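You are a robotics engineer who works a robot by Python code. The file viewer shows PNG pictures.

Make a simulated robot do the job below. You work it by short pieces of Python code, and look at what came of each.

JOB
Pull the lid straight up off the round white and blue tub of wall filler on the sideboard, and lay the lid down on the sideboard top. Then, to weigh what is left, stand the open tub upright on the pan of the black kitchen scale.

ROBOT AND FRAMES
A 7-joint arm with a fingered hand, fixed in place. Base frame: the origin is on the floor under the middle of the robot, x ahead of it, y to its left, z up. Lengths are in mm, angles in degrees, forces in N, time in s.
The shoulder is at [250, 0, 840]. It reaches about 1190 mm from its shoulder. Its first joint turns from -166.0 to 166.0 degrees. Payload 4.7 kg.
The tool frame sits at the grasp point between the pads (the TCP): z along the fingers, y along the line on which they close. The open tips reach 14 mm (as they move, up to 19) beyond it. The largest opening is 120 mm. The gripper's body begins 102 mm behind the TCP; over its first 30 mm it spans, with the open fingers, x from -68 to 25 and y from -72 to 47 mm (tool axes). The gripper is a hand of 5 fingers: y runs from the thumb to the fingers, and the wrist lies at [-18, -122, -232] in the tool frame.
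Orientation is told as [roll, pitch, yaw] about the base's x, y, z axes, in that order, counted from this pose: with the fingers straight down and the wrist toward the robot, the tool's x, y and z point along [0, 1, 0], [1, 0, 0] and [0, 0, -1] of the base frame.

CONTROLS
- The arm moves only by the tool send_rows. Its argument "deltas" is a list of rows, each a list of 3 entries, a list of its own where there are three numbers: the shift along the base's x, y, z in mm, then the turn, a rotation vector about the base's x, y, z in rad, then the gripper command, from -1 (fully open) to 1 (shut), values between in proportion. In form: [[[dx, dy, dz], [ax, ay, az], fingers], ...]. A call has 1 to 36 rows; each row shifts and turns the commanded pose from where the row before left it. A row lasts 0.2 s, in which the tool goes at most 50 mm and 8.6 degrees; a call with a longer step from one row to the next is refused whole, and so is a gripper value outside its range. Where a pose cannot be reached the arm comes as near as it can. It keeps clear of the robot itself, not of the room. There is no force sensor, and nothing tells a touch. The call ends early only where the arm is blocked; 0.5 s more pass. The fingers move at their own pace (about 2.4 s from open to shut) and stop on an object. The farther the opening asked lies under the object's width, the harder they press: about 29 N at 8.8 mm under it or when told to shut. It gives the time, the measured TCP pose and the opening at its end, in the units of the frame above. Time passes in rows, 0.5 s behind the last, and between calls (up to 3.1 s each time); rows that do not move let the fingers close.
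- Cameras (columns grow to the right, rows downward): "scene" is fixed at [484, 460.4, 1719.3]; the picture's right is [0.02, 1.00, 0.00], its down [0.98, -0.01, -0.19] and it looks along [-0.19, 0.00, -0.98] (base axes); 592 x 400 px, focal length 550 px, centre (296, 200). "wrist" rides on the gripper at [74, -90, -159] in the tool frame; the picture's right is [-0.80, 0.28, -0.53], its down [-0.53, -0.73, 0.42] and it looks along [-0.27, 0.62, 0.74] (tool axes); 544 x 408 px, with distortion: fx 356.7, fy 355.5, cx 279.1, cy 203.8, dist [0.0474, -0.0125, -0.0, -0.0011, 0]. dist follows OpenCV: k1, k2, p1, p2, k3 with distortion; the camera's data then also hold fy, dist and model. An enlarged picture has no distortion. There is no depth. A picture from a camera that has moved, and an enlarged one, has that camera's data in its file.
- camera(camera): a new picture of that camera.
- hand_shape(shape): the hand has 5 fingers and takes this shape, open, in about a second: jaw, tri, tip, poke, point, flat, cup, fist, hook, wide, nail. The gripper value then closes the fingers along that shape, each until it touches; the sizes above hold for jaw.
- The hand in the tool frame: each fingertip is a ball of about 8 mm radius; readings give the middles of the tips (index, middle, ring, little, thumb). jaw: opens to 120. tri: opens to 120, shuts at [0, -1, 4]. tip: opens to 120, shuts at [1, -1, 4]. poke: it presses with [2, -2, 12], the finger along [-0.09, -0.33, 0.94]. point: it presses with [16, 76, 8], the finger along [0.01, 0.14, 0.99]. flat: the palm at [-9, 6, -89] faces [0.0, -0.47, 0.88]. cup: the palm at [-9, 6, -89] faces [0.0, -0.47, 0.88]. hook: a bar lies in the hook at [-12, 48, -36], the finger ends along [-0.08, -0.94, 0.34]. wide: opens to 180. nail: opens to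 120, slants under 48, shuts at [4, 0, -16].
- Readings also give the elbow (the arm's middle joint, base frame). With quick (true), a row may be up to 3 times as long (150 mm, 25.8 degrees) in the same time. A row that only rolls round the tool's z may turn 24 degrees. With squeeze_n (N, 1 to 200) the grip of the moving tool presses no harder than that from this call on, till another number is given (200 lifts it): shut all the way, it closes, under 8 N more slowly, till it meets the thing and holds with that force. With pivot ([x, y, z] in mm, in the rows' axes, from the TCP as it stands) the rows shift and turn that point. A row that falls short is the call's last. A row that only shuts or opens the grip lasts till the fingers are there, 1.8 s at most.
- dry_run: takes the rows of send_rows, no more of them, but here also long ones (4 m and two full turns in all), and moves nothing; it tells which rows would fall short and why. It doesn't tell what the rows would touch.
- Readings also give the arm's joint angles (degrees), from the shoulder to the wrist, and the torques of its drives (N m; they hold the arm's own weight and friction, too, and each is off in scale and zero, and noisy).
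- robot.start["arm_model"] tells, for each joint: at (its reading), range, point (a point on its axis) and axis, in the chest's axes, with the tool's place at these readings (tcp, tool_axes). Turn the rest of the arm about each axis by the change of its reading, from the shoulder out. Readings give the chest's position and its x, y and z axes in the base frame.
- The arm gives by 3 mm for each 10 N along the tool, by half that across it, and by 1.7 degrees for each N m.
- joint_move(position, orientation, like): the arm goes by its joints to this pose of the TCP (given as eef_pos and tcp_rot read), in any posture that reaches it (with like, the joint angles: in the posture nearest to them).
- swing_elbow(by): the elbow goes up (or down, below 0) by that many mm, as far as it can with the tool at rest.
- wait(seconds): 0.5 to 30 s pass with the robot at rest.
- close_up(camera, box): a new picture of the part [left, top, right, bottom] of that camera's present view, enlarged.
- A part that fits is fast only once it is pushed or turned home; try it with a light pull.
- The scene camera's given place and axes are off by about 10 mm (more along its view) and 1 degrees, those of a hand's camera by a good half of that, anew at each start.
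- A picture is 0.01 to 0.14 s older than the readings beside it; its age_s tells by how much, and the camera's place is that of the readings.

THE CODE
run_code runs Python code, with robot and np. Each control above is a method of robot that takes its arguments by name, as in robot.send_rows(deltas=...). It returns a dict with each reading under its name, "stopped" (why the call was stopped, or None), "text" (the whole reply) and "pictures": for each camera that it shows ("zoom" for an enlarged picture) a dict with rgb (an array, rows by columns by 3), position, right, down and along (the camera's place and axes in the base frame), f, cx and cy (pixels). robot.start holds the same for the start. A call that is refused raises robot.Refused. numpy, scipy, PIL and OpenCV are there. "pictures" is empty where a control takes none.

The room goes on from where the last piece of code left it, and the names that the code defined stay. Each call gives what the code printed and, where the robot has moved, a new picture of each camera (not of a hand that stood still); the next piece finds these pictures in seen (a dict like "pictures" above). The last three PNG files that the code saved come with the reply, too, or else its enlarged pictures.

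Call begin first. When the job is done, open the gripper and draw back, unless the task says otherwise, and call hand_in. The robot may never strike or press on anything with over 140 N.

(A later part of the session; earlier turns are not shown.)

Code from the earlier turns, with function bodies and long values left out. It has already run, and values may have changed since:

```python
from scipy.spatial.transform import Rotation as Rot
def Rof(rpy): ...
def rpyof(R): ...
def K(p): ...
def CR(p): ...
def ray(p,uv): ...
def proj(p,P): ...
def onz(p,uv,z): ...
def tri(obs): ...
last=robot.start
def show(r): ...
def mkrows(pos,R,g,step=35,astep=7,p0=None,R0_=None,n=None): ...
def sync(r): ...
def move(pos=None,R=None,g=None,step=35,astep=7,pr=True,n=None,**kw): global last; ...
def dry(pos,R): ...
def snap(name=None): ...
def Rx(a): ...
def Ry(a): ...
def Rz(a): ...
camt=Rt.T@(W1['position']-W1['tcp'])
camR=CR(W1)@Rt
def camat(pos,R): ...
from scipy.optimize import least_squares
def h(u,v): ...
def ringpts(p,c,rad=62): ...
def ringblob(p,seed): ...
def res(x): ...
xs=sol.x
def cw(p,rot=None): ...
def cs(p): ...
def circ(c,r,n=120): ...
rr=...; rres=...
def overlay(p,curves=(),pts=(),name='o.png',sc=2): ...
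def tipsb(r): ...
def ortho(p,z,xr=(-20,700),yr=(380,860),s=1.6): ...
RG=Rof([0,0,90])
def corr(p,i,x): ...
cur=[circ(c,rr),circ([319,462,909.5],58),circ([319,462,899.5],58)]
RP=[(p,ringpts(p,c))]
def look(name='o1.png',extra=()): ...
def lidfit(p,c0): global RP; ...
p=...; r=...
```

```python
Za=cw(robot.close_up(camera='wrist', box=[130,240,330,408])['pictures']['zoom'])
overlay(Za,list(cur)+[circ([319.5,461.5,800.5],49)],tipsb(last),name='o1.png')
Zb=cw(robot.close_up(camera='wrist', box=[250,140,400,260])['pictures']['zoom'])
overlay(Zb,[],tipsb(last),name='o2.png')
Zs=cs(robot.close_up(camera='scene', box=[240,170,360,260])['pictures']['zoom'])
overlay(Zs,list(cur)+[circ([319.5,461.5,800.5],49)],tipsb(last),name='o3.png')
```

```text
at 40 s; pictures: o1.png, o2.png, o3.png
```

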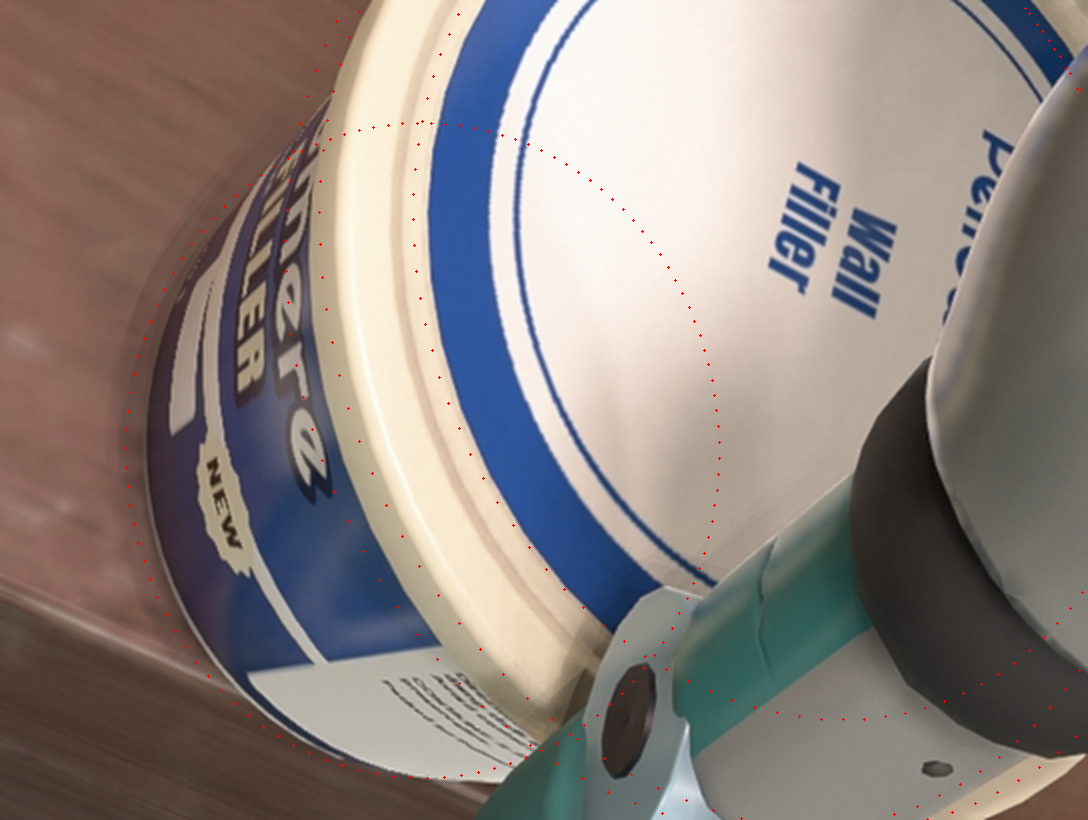

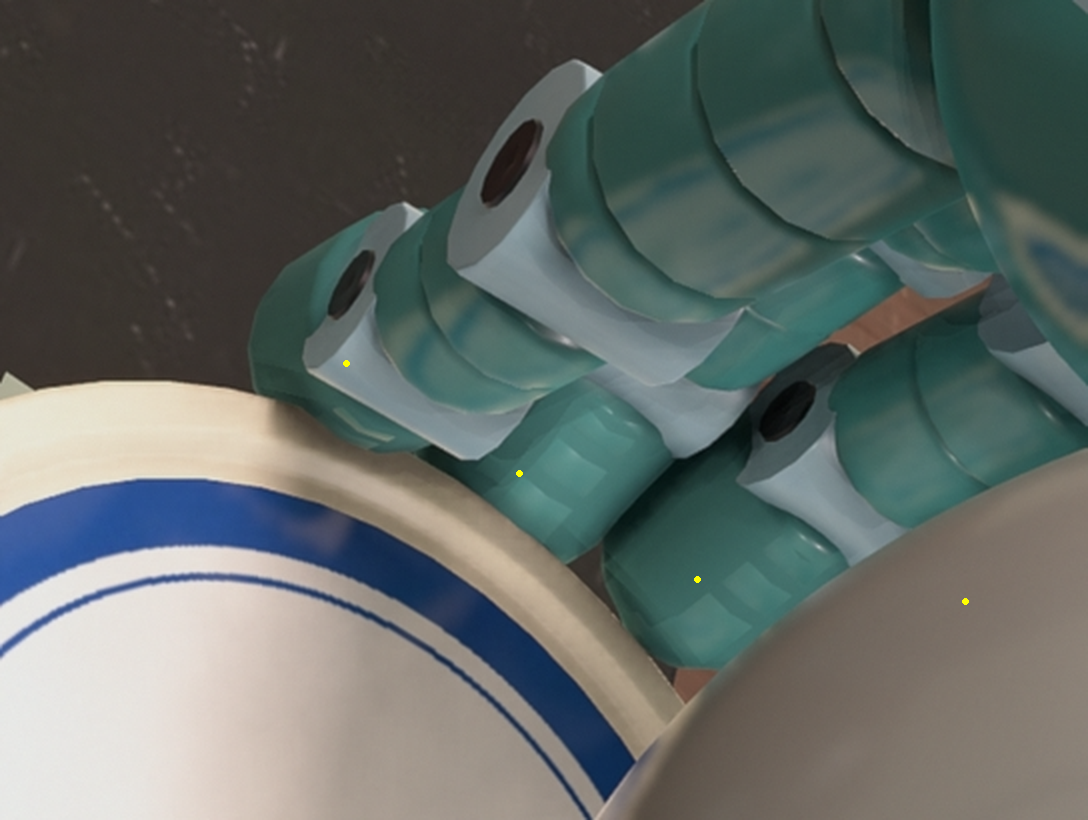

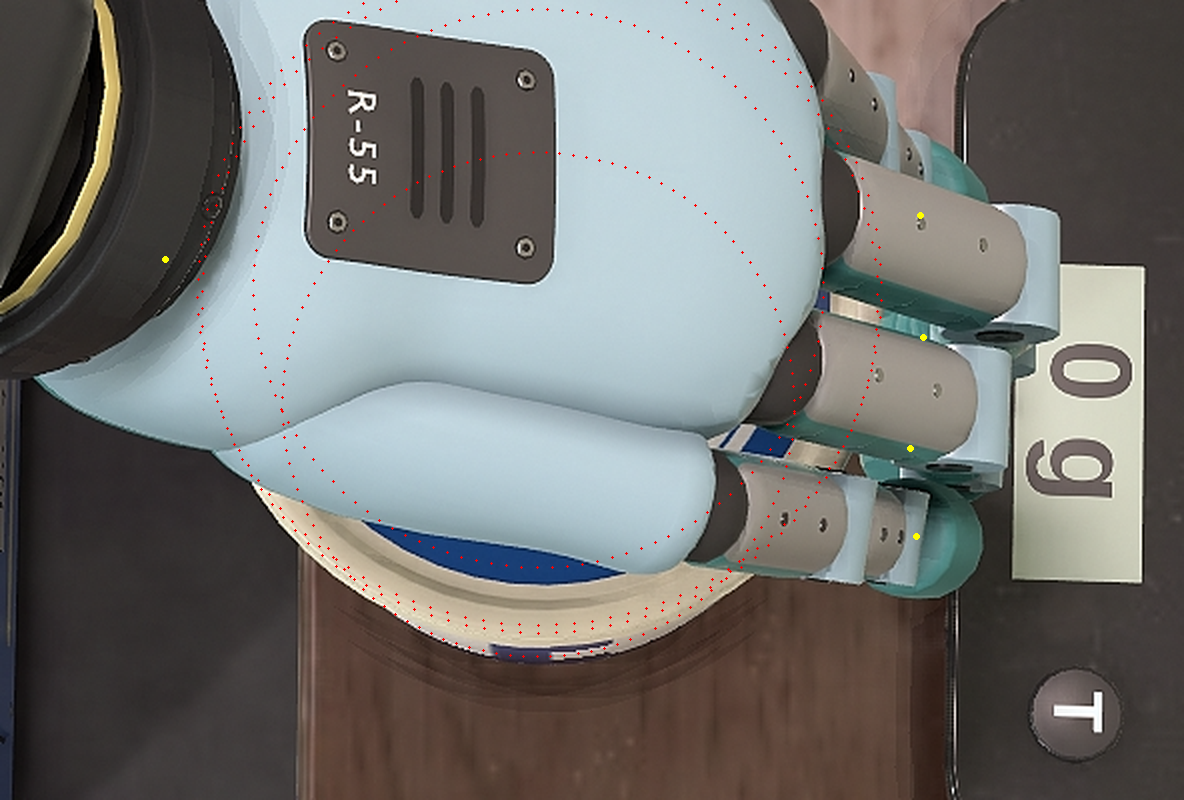

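```python
r=move([315.5,463,909],RG,step=2,pr=False)
r=move(g=-0.5,n=3)
p=look('o1.png'); lf=lidfit(p,[320,461,909]); print(lf)
r=move([319,462.5,903],RG,step=3)
p=look('o2.png'); lf=lidfit(p,[320,461,909]); print(lf); print(tipsb(last))
```

```text
t 42.9 pos [315.2, 462.1, 908.0] rot [-0.2, -0.2, 89.8] w 136.4 stop None
  q [-76.6, -20.4, 18.8, 120.7, 18.1, 25.6, -27.2] tau [-1.13, -7.26, -15.08, -14.22, 0.34, -1.39, -0.08] elbow [239.6, -49.7, 1312.0]
  tips [[7.5, 75.6, -0.3], [-12.8, 76.3, -0.9], [-32.7, 77.2, -3.9], [-51.0, 71.8, -25.4], [0.6, -76.2, -1.7]]
(array([321.4, 460.1, 909.9]), 24, np.float64(0.05095343483492343))
t 44.1 pos [318.0, 462.3, 902.9] rot [-0.3, -0.2, 89.8] w 136.4 stop None
  q [-75.9, -20.4, 19.4, 120.9, 19.6, 25.0, -29.1] tau [-0.97, -7.15, -15.05, -14.36, 0.39, -1.4, -0.1] elbow [241.9, -43.8, 1309.4]
  tips [[7.5, 75.6, -0.3], [-12.8, 76.3, -0.9], [-32.7, 77.2, -3.9], [-51.0, 71.8, -25.4], [0.6, -76.2, -1.7]]
(array([320.6, 460.9, 907.4]), 24, np.float64(0.09726478768659774))
[[310.8 537.9 903.4]
 [331.1 538.6 904.1]
 [350.9 539.4 907.2]
 [369.1 533.8 928.8]
 [317.1 386.1 904.3]]
at 44 s; pictures: scene, wrist, o1.png, o2.png
```

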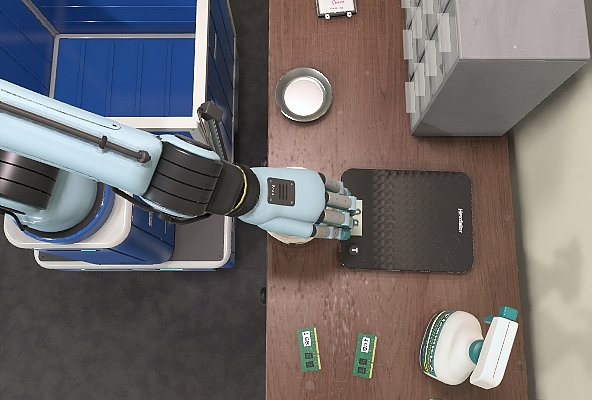

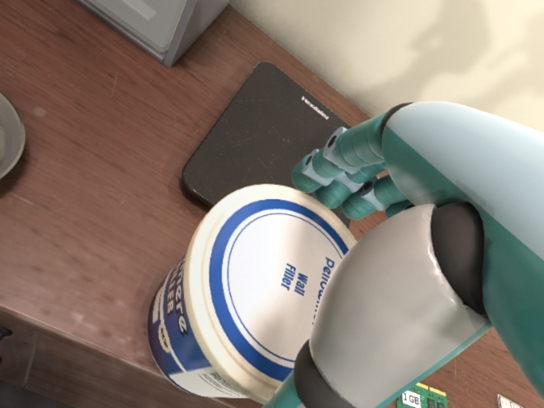

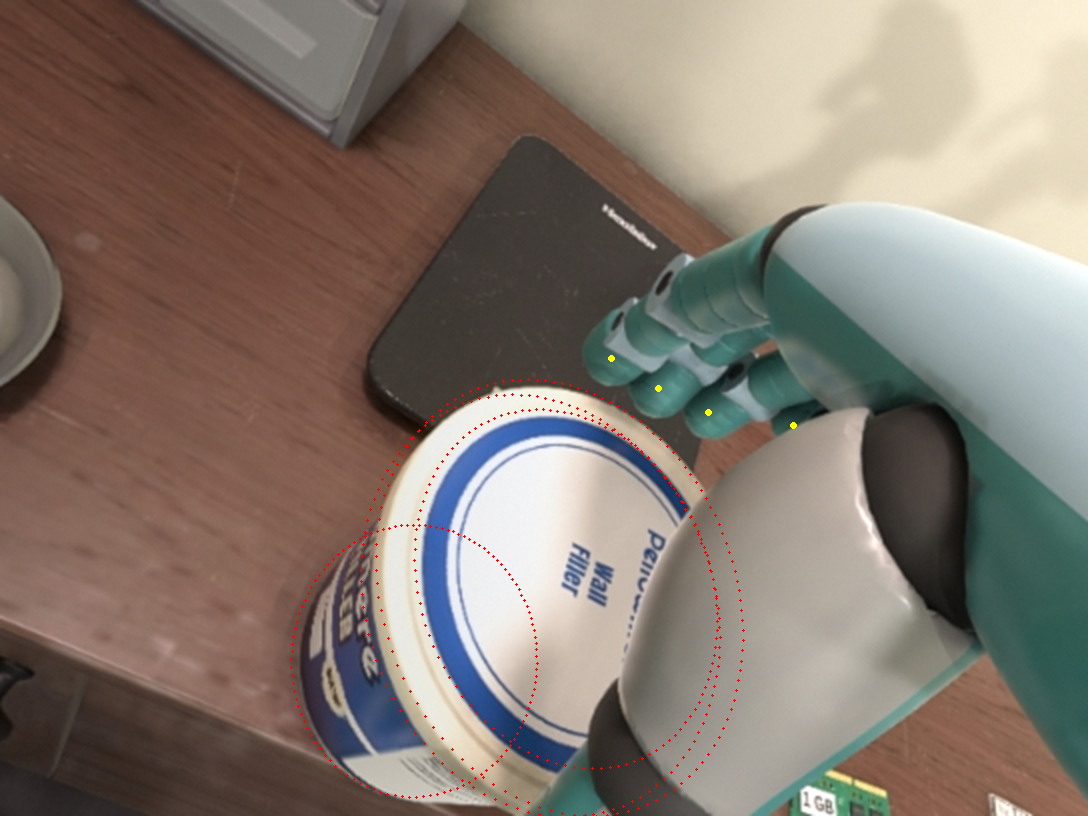

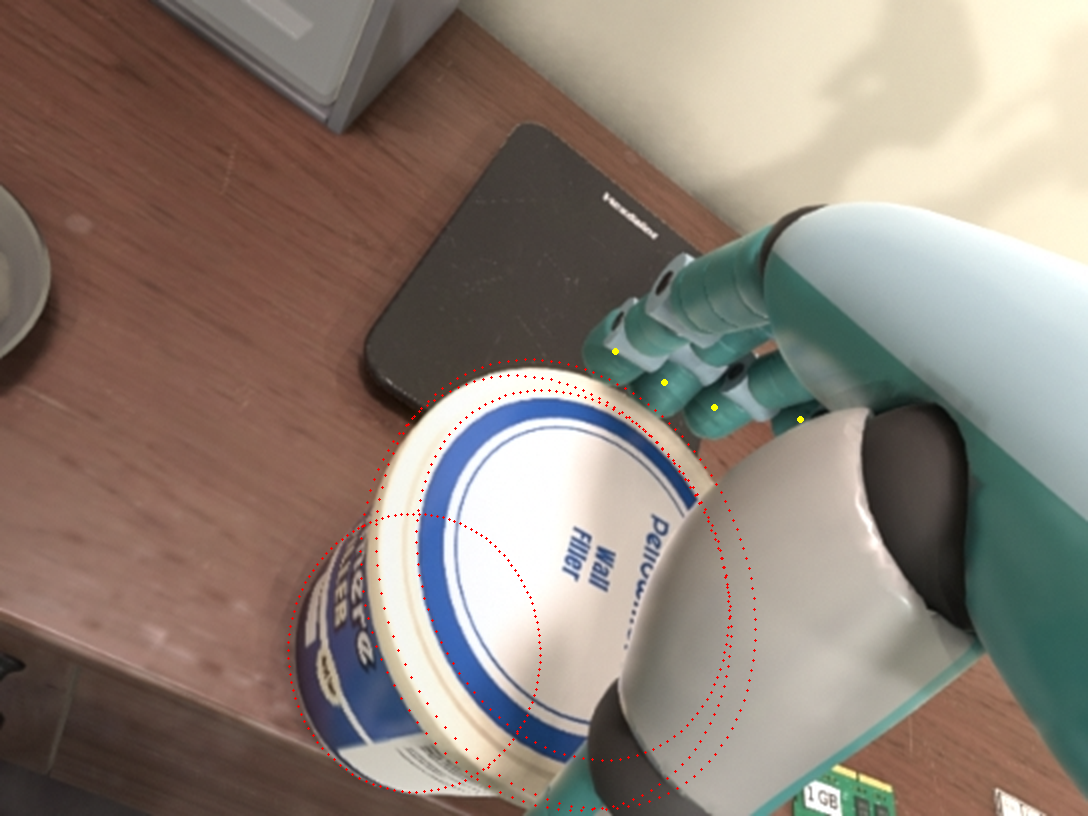

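```python
def tcp_from(p):  # raw picture -> tool pose
    R=CR(p).T@camR; U,_,Vt=np.linalg.svd(R);R=U@Vt
    return p['position']-R@camt,R
def look(name='o1.png',extra=()):
    p0=snap(); t,R=tcp_from(p0); p=corr(p0,R,xs); p['t']=t;p['R']=R
    tp=t+np.array(last['fingertips'])@R.T
    if name: overlay(p,list(cur)+list(extra),tp,name=name)
    print('tcp',t,rpyof(R)); p['tips']=tp; return p
C0=np.array([321,460.5])
cur=[circ([*C0,909.2],rr),circ([*C0,899.5],58),circ([*C0,800.5],49)]
r=move([320.3,461.3,902.5],RG,pr=False)
r=move(g=-0.33,n=2,squeeze_n=20)
r=move(g=0.1,n=4,squeeze_n=20)
p=look('o1.png'); print(lidfit(p,[321,460.5,909])); print(p['tips'])
```

```text
t 46.1 pos [319.5, 461.0, 903.0] rot [-0.3, -0.3, 89.8] w 113.1 stop None
  q [-75.7, -20.5, 19.5, 120.9, 19.8, 25.1, -29.5] tau [-0.49, -7.48, -14.29, -13.13, 0.24, -1.15, -0.16] elbow [240.1, -47.6, 1314.5]
  tips [[6.8, 69.0, 3.3], [-13.0, 66.6, 3.7], [-33.2, 64.8, -1.3], [-51.9, 64.3, -19.8], [0.5, -66.3, 3.4]]
t 47.3 pos [318.8, 460.1, 902.8] rot [-0.2, 0.2, 89.8] w 111.2 stop None
  q [-75.8, -20.3, 19.3, 120.7, 19.3, 25.5, -28.9] tau [-0.16, -6.45, -13.64, -12.62, 0.08, -1.19, -0.19] elbow [238.6, -43.8, 1315.9]
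  tips [[7.9, 66.0, 3.8], [-13.2, 63.6, 4.9], [-32.9, 59.5, 0.0], [-51.1, 59.9, -17.6], [1.4, -65.8, 3.5]]
tcp [318.8 460.4 903. ] [-0.4  0.3 89.8]
(array([321.3, 460. , 908.4]), 22, np.float64(0.0650552860105229))
[[311.2 526.4 898.8]
 [332.3 523.9 897.9]
 [352.  519.7 902.9]
 [370.  520.1 920.7]
 [317.2 394.5 899.8]]
at 47 s; pictures: scene, wrist, o1.png
```

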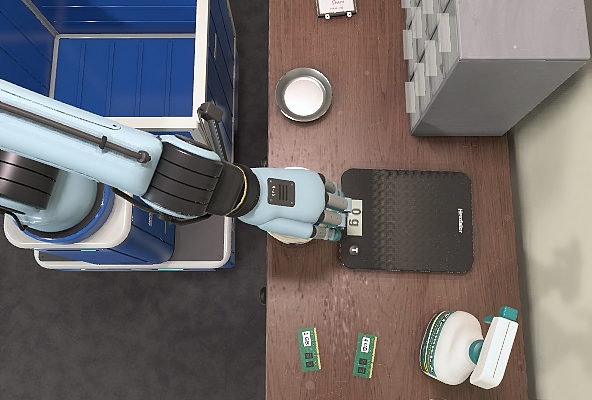

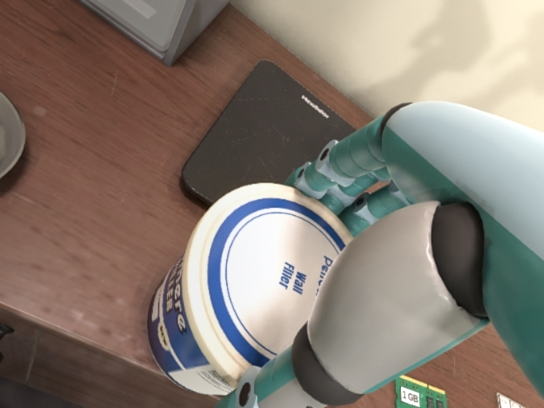

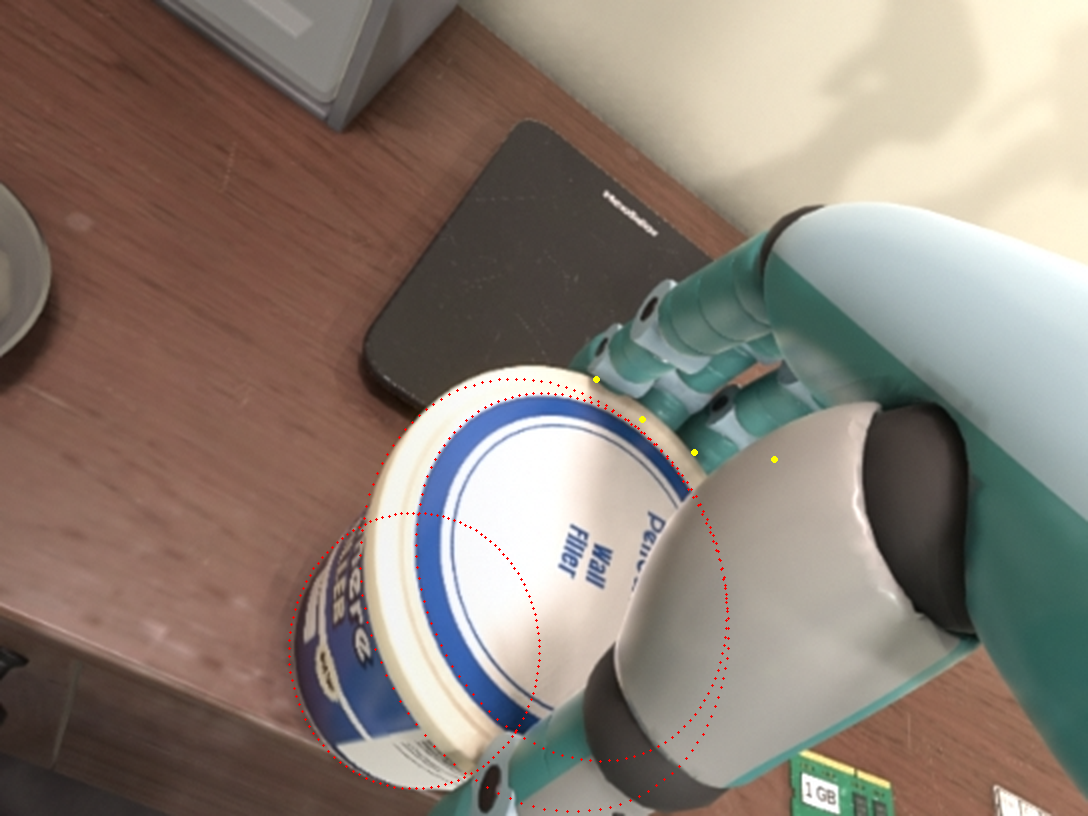

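```python
for z in (907,911,915):
    r=move([320.3,461.3,z],RG,step=1.5)
    p=look('o%d.png'%z); print(lidfit(p,[321,460.5,p['t'][2]+5]))
```

```text
t 48.4 pos [319.0, 460.9, 904.1] rot [-0.2, 0.2, 89.7] w 114.5 stop None
  q [-75.7, -20.4, 19.2, 120.8, 19.2, 25.8, -28.7] tau [-0.94, -8.27, -16.86, -15.62, 0.27, -1.83, -0.16] elbow [239.3, -46.8, 1309.1]
  tips [[7.7, 65.8, 4.3], [-13.2, 63.6, 4.9], [-32.9, 59.5, 0.0], [-51.1, 59.9, -17.6], [0.2, -64.8, 4.0]]
tcp [318.1 459.8 905.2] [-0.3  0.3 89.7]
(array([320.6, 459.1, 910.1]), 22, np.float64(0.0928436795968004))
t 49.4 pos [320.7, 460.1, 908.7] rot [-0.2, 0.3, 89.8] w 113.9 stop None
  q [-75.7, -20.4, 18.8, 120.5, 18.7, 26.3, -28.3] tau [-0.39, -9.49, -18.08, -17.29, 0.73, -2.21, -0.09] elbow [239.3, -46.8, 1309.1]
  tips [[6.3, 63.7, 4.6], [-13.2, 63.6, 4.9], [-32.9, 59.5, 0.0], [-51.1, 59.9, -17.6], [0.2, -64.8, 4.0]]
tcp [318.1 460.1 909.7] [-0.4  0.3 89.8]
(array([321.1, 456.6, 915.5]), 23, np.float64(0.144488695121332))
t 50.6 pos [318.7, 461.0, 915.4] rot [-0.3, -0.2, 89.8] w 111.7 stop None
  q [-75.8, -20.7, 18.5, 120.3, 18.3, 26.8, -27.9] tau [-1.32, -6.45, -14.4, -13.66, 0.29, -1.1, -0.07] elbow [236.3, -52.2, 1313.6]
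  tips [[8.1, 63.6, 5.1], [-13.4, 62.8, 4.1], [-32.9, 59.5, 0.0], [-51.1, 59.9, -17.6], [0.2, -64.0, 4.1]]
tcp [318.1 460.8 916. ] [-0.4 -0.  89.8]
(array([320.3, 450.8, 928.6]), 22, np.float64(0.2073366337902094))
at 51 s; pictures: scene, wrist, o907.png, o911.png, o915.png
```

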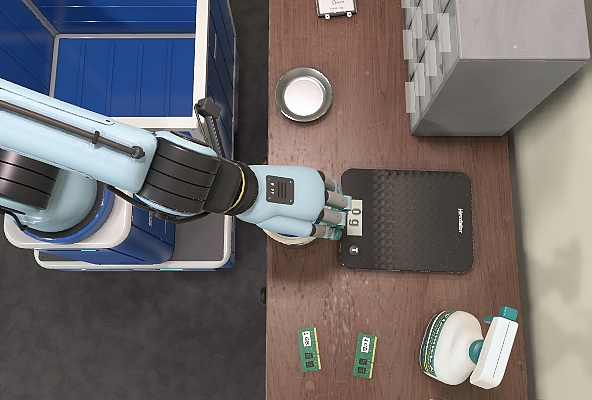

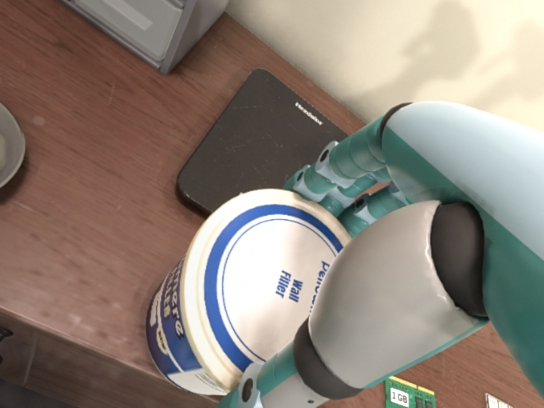

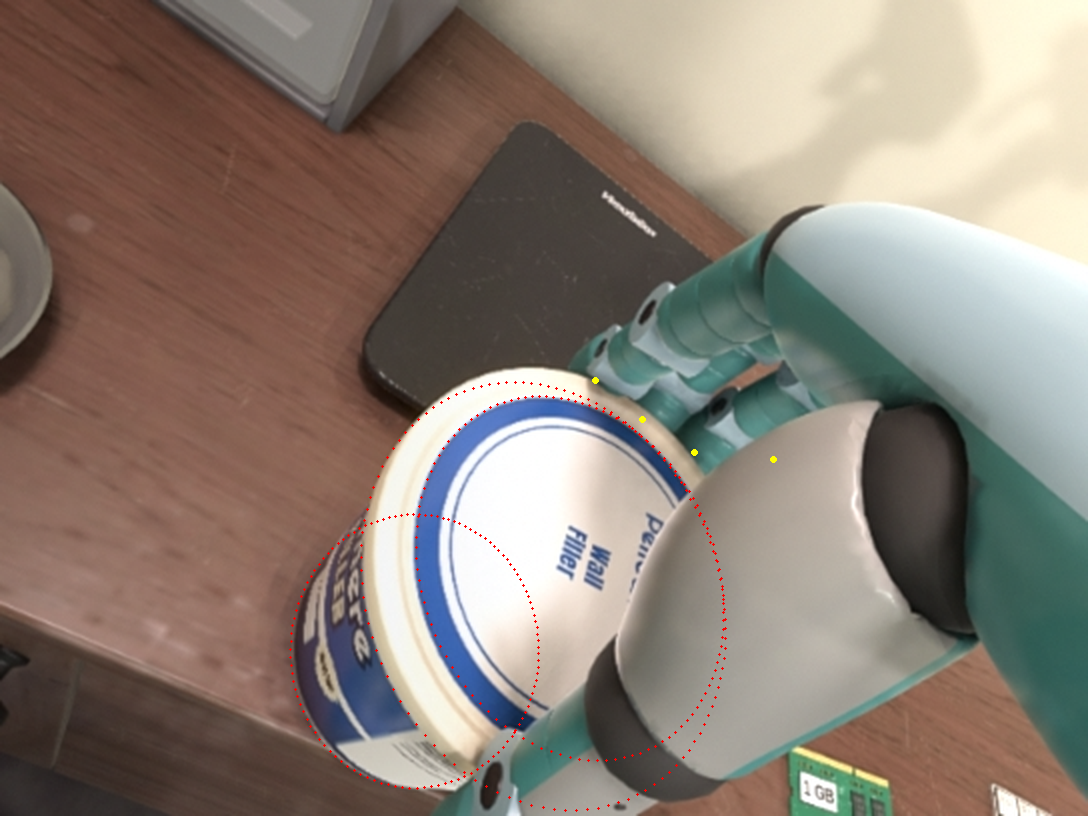

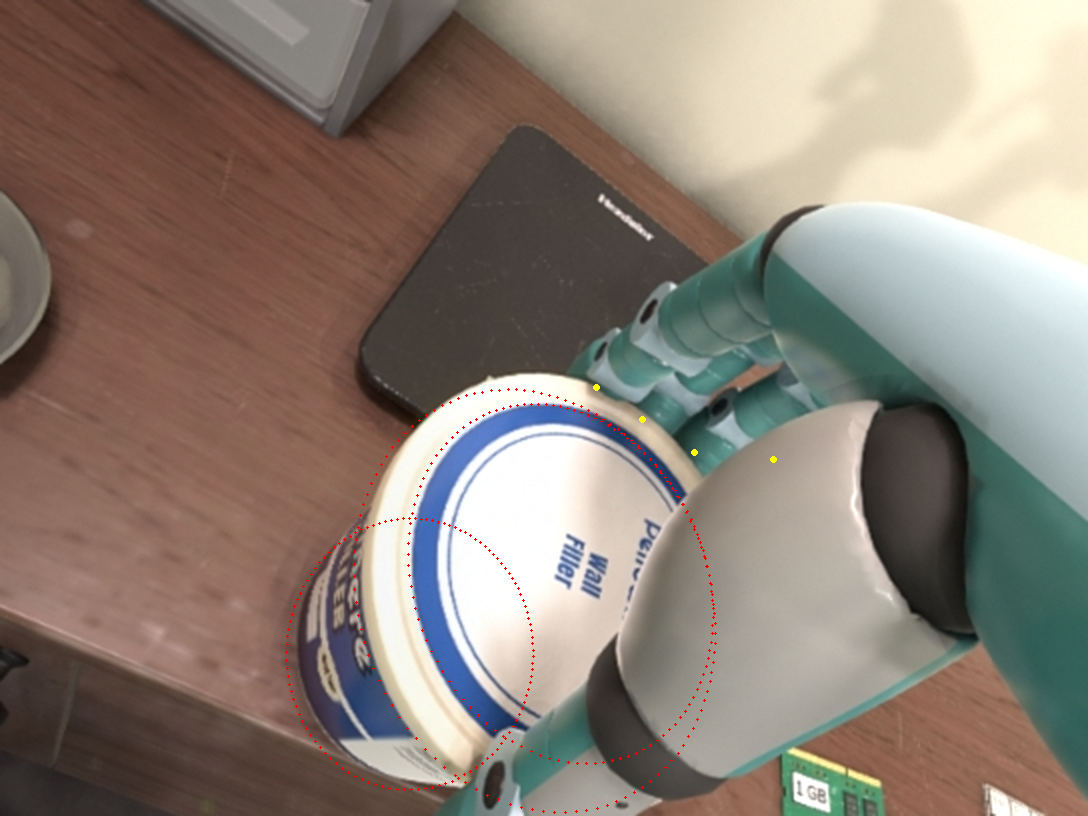

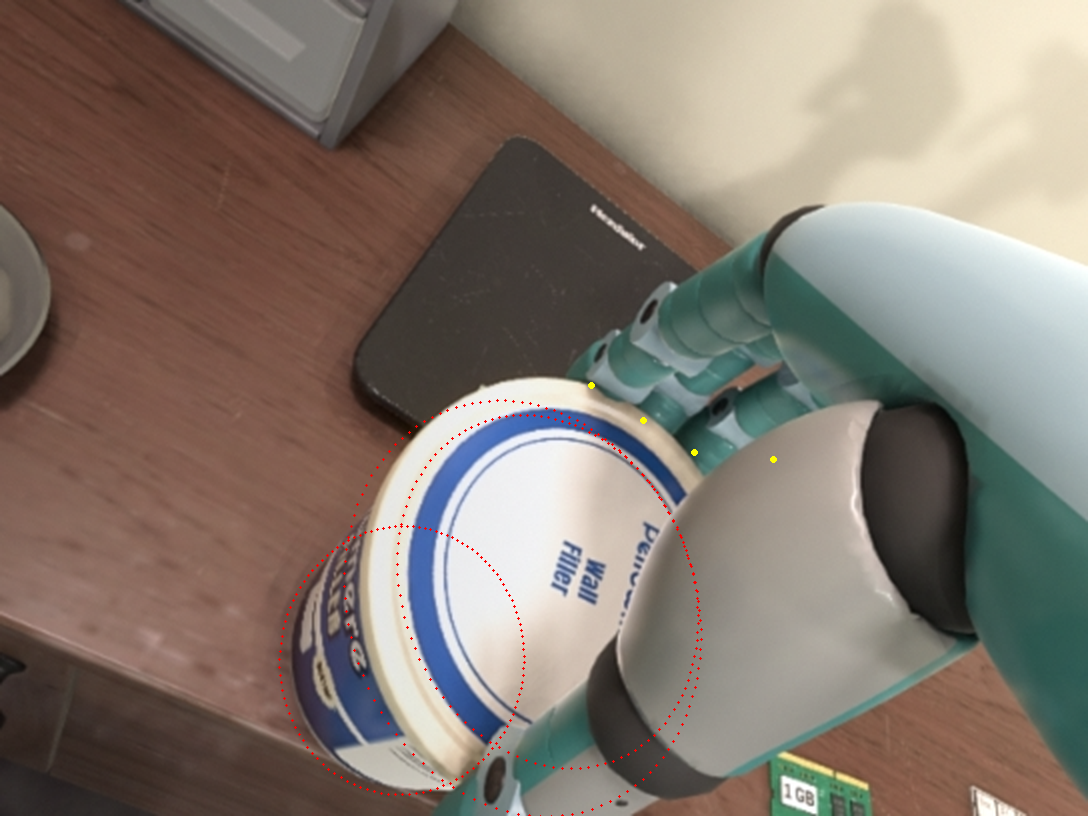

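```python
r=move([320.3,461.3,927],RG,step=2)
p=look('o1.png')
r=move([320.3,461.3,960],RG,step=5)
p=look('o2.png')
```

```text
t 52.4 pos [320.5, 460.6, 929.1] rot [-0.4, 0.3, 89.6] w 63.5 stop None
  q [-75.7, -20.6, 17.3, 119.2, 16.7, 29.1, -26.1] tau [-0.68, -4.29, -10.71, -10.58, -0.09, -0.74, -0.23] elbow [234.2, -55.2, 1314.2]
  tips [[7.1, 44.1, 5.1], [-12.8, 42.1, 4.5], [-32.1, 52.1, 1.1], [-50.3, 48.5, -14.5], [0.1, -34.1, 4.1]]
tcp [319.7 462.  931.5] [-0.4  0.4 89.7]
t 54.3 pos [319.6, 461.3, 960.1] rot [-0.2, -0.3, 89.8] w 82.7 stop None
  q [-75.7, -21.0, 15.6, 117.5, 15.5, 32.5, -24.6] tau [-0.53, -6.53, -14.86, -14.88, 0.34, -1.34, -0.06] elbow [230.5, -67.8, 1313.4]
  tips [[6.9, 48.0, 5.0], [-12.8, 48.4, 5.9], [-32.8, 49.1, 0.9], [-50.5, 52.7, -15.3], [0.6, -49.2, 4.6]]
tcp [319.3 461.  959.8] [-0.4 -0.1 89.8]
at 54 s; pictures: scene, wrist, o1.png, o2.png
```

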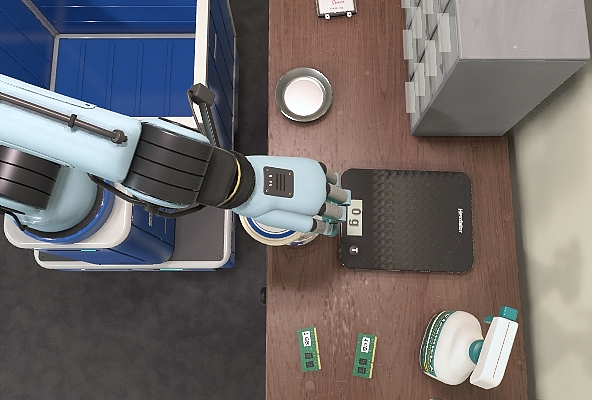

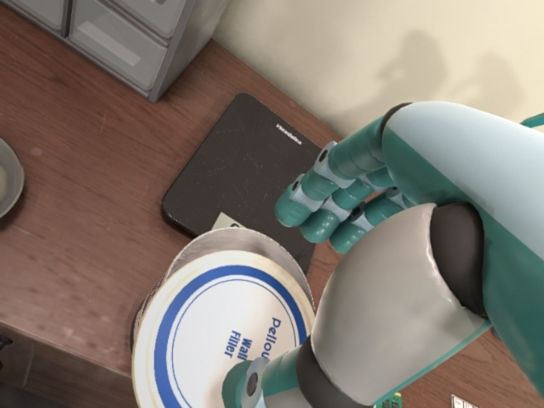

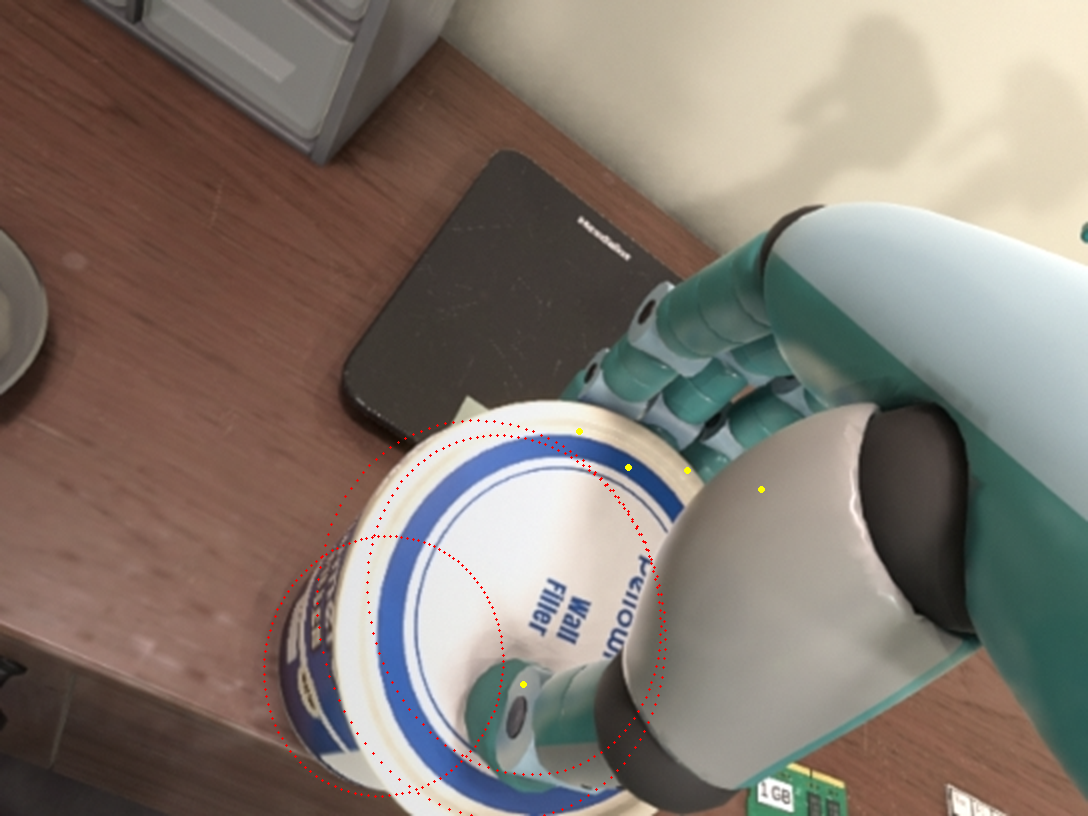

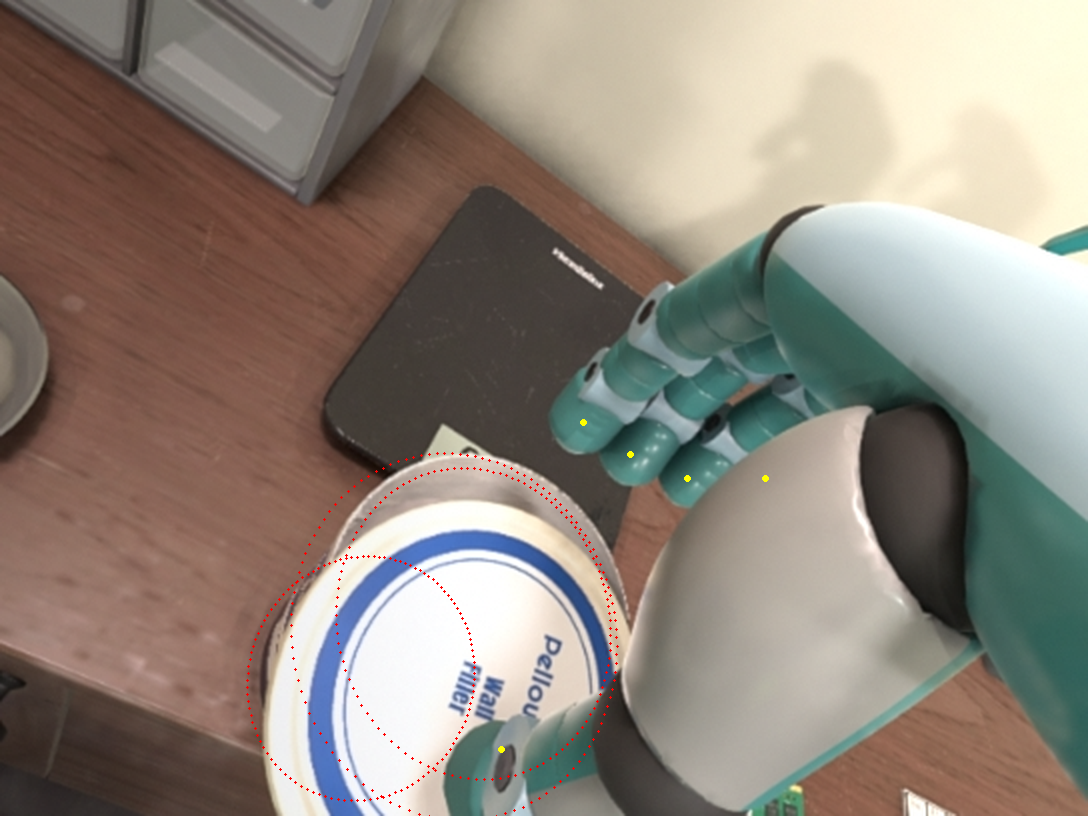

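```python
r=move([320,461,1010],RG,step=15,pr=False)
r=move([400,400,1030],RG,g=-0.6,pr=False); pA=look('o1.png')
r=move([490,350,1000],Rz(25)@Rx(20)@RG,pr=False); pB=look('o2.png')
r=move([480,340,910],Rz(30)@Rx(38)@RG); pC=look(None)
uv=proj(pC,[322,445,880])[0]
ZC=robot.close_up(camera='wrist', box=[int(uv[0]-110),int(uv[1]-80),int(uv[0]+110),int(uv[1]+85)])['pictures']['zoom']; ZC=corr(ZC,pC['R'],xs)
overlay(ZC,cur,name='o3.png')
```

```text
tcp [ 397.7  399.6 1029.9] [-0.2  0.  89.8]
tcp [ 488.8  347.1 1001.1] [ -0.4 -20.2 115.1]
t 60.0 pos [480.2, 339.0, 910.2] rot [-0.2, -37.9, 119.9] w 144.1 stop None
  q [-21.0, -11.8, 28.3, 119.5, 73.3, 85.0, -136.6] tau [-0.55, -9.64, -15.35, -10.35, 1.69, 1.64, -0.08] elbow [307.5, 22.6, 1298.8]
  tips [[8.8, 79.6, -2.8], [-12.9, 80.9, -2.9], [-33.2, 80.1, -7.6], [-52.2, 78.3, -30.2], [-0.2, -81.4, -5.5]]
tcp [480.8 336.8 911. ] [ -0.4 -37.9 120. ]
at 60 s; pictures: scene, wrist, o1.png, o2.png, o3.png
```

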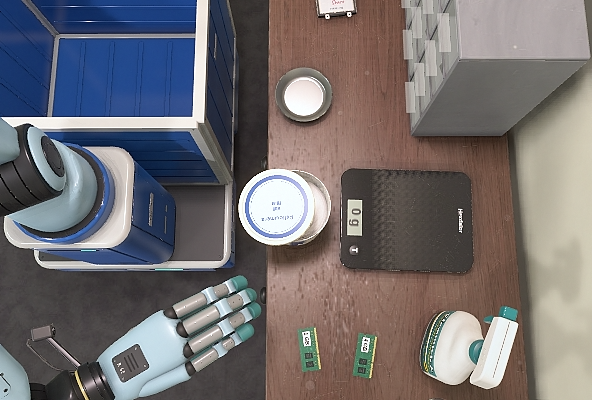

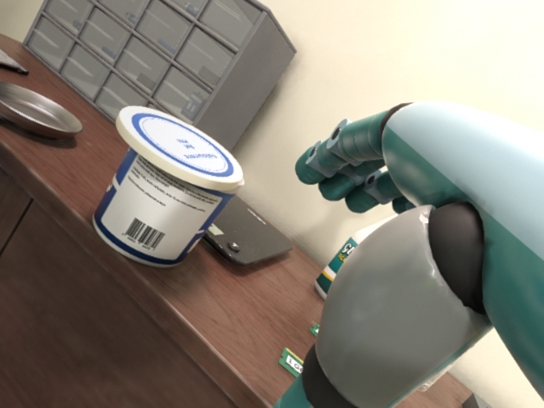

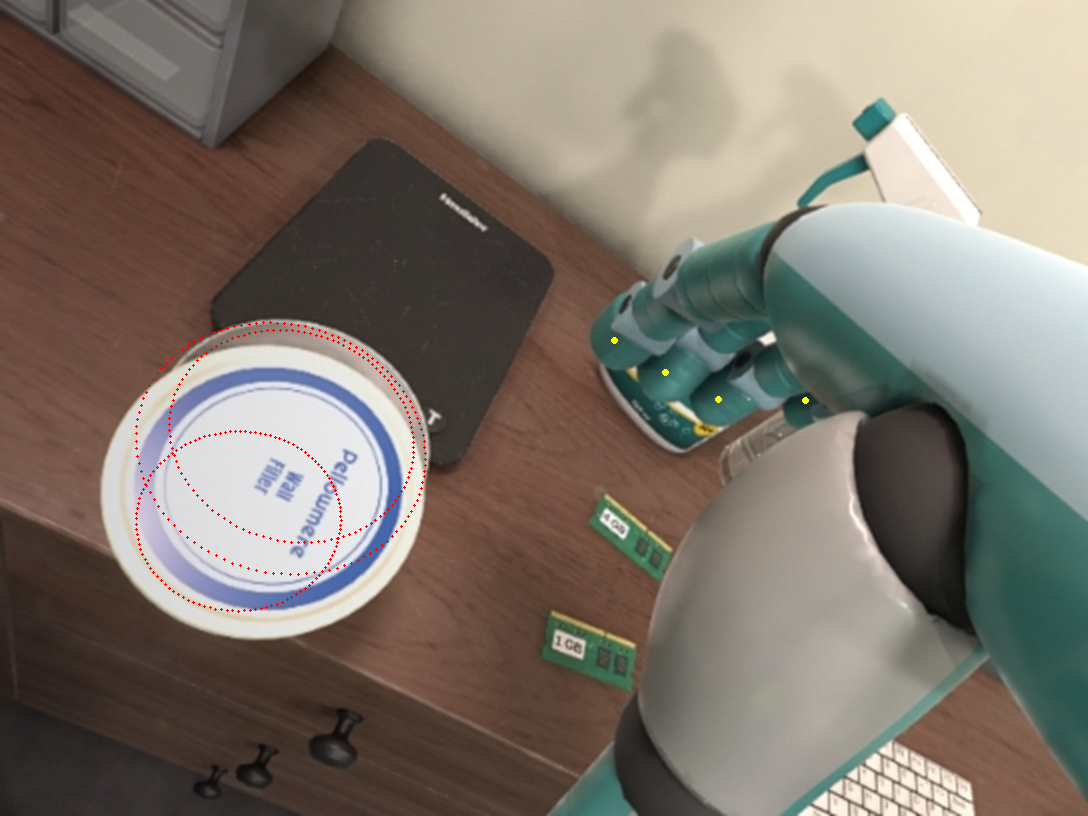

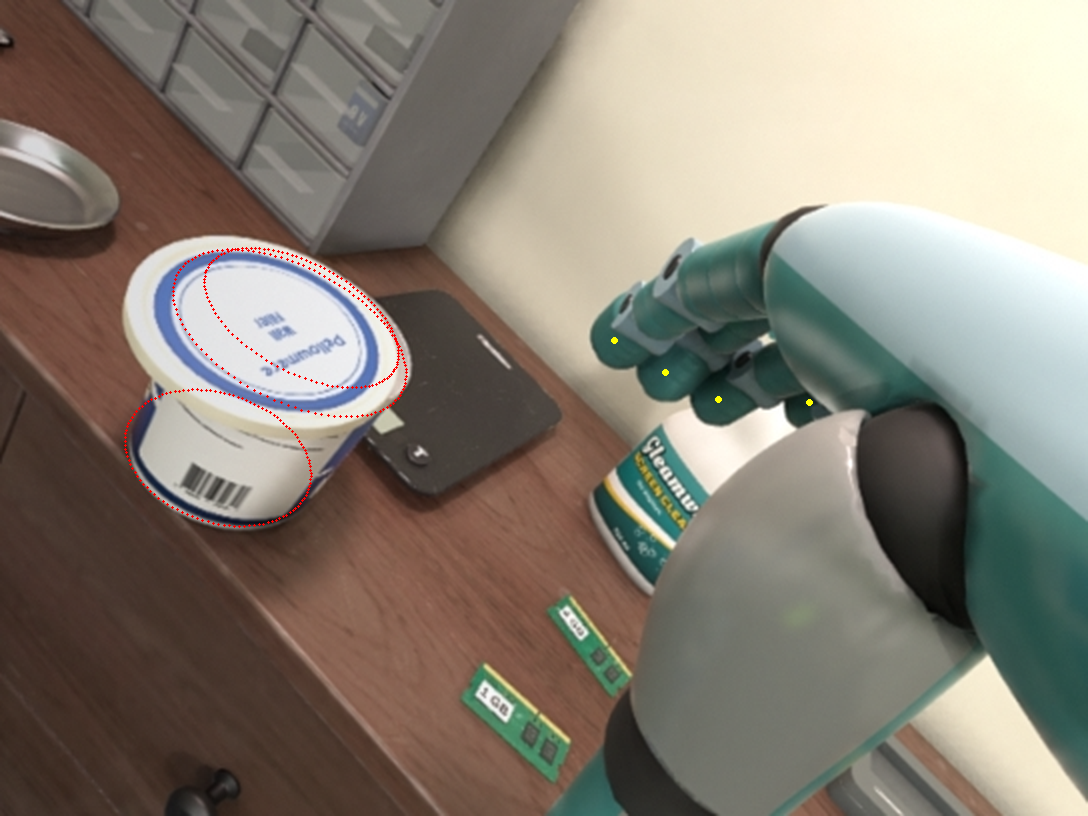

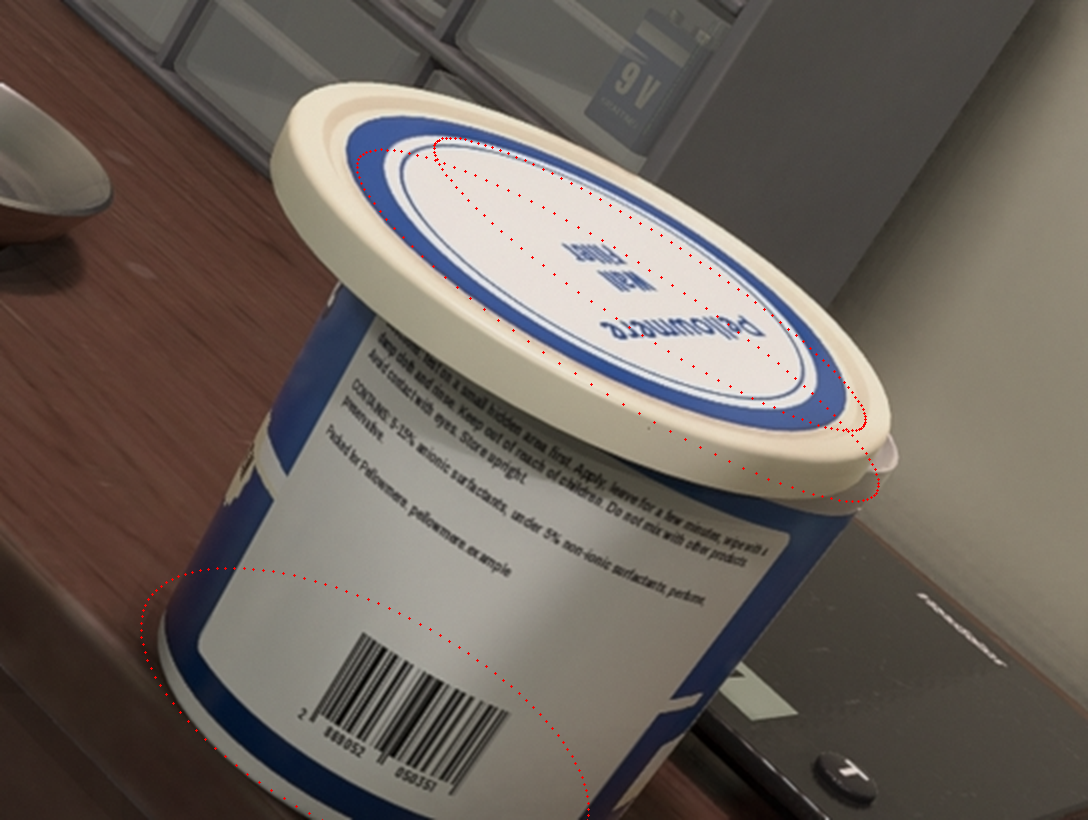

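```python
from scipy.ndimage import map_coordinates
def basis(tx,ty): return Rot.from_euler('xy',[tx,ty],degrees=True).as_matrix()
def circ3(y,r,dz=0,n=120):
    a=np.linspace(0,2*np.pi,n,endpoint=False); return np.array(y[:3])+np.c_[r*np.cos(a),r*np.sin(a),0*a+dz]@basis(*y[3:5]).T
def ringpts3(p,y,lo=38,hi=56):
    rgb=p['rgb'].astype(float); pts=[]; b=(rgb[...,2]-rgb[...,0])/(rgb.sum(2)+30); B=basis(*y[3:5])
    for a in np.radians(np.arange(0,360,6)):
        q=np.arange(lo,hi,0.2); P=np.array(y[:3])+np.c_[q*np.cos(a),q*np.sin(a),0*q]@B.T
        uv=proj(p,P)
        if uv.min()<1 or uv[:,0].max()>rgb.shape[1]-2 or uv[:,1].max()>rgb.shape[0]-2: continue
        s=map_coordinates(b,[uv[:,1],uv[:,0]],order=1); i=s.argmax(); m=s[i:].min(); th=(s[i]+m)/2
        if s[i]-m<0.08: continue
        j=i
        while j<len(s)-1 and s[j]>th: j+=1
        pts.append(uv[j])
    return np.array(pts)
def fit5(ps,y0,its=3):
    y=np.array(y0,float)
    for it in range(its):
        D=[]
        for p in ps:
            pts=ringpts3(p,y)
            if len(pts): D.append((np.array(p['position']),np.array([ray(p,uv)[1] for uv in pts])))
        def f(y):
            n=basis(*y[3:5])[:,2];o_=[]
            for o,v in D:
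                X=o+v*(((y[:3]-o)@n)/(v@n))[:,None]; o_+=list(np.linalg.norm(X-y[:3],axis=1)-rr)
            return np.array(o_)
        s=least_squares(f,y,loss='cauchy',f_scale=0.5); y=s.x
    print('lid',y,[len(d[1]) for d in D],round(np.median(abs(s.fun)),2)); return y
ZS=cs(robot.close_up(camera='scene', box=[225,155,355,255])['pictures']['zoom'])
yl=fit5([pA,pB,ZC,ZS],[323,436,914,7,0],4)
C1=np.array([323,461])
cl=[circ3(yl,rr),circ3(yl,58,-0.5),circ3(yl,58,-10),circ([*C1,907.5],55.5),circ([*C1,800.5],49)]
overlay(ZC,cl,name='o1.png');overlay(ZS,cl,name='o2.png');overlay(pA,cl,name='o3.png')
RP_=np.array([[0,0,1],[1,0,0],[0,1,0.]]).T
dry([480,400,1200],RP_)
```

```text
lid [325.3 434.8 911.2   8.3   0.8] [55, 60, 60, 60] 0.45
every row is in reach
fingertips at the last pose, as now bent (base frame): [[560.0, 397.0, 1207.0], [561.0, 396.0, 1186.0], [561.0, 392.0, 1166.0], [558.0, 369.0, 1147.0], [399.0, 394.0, 1199.0]]
at 60 s; pictures: scene, wrist, o1.png, o2.png, o3.png
```

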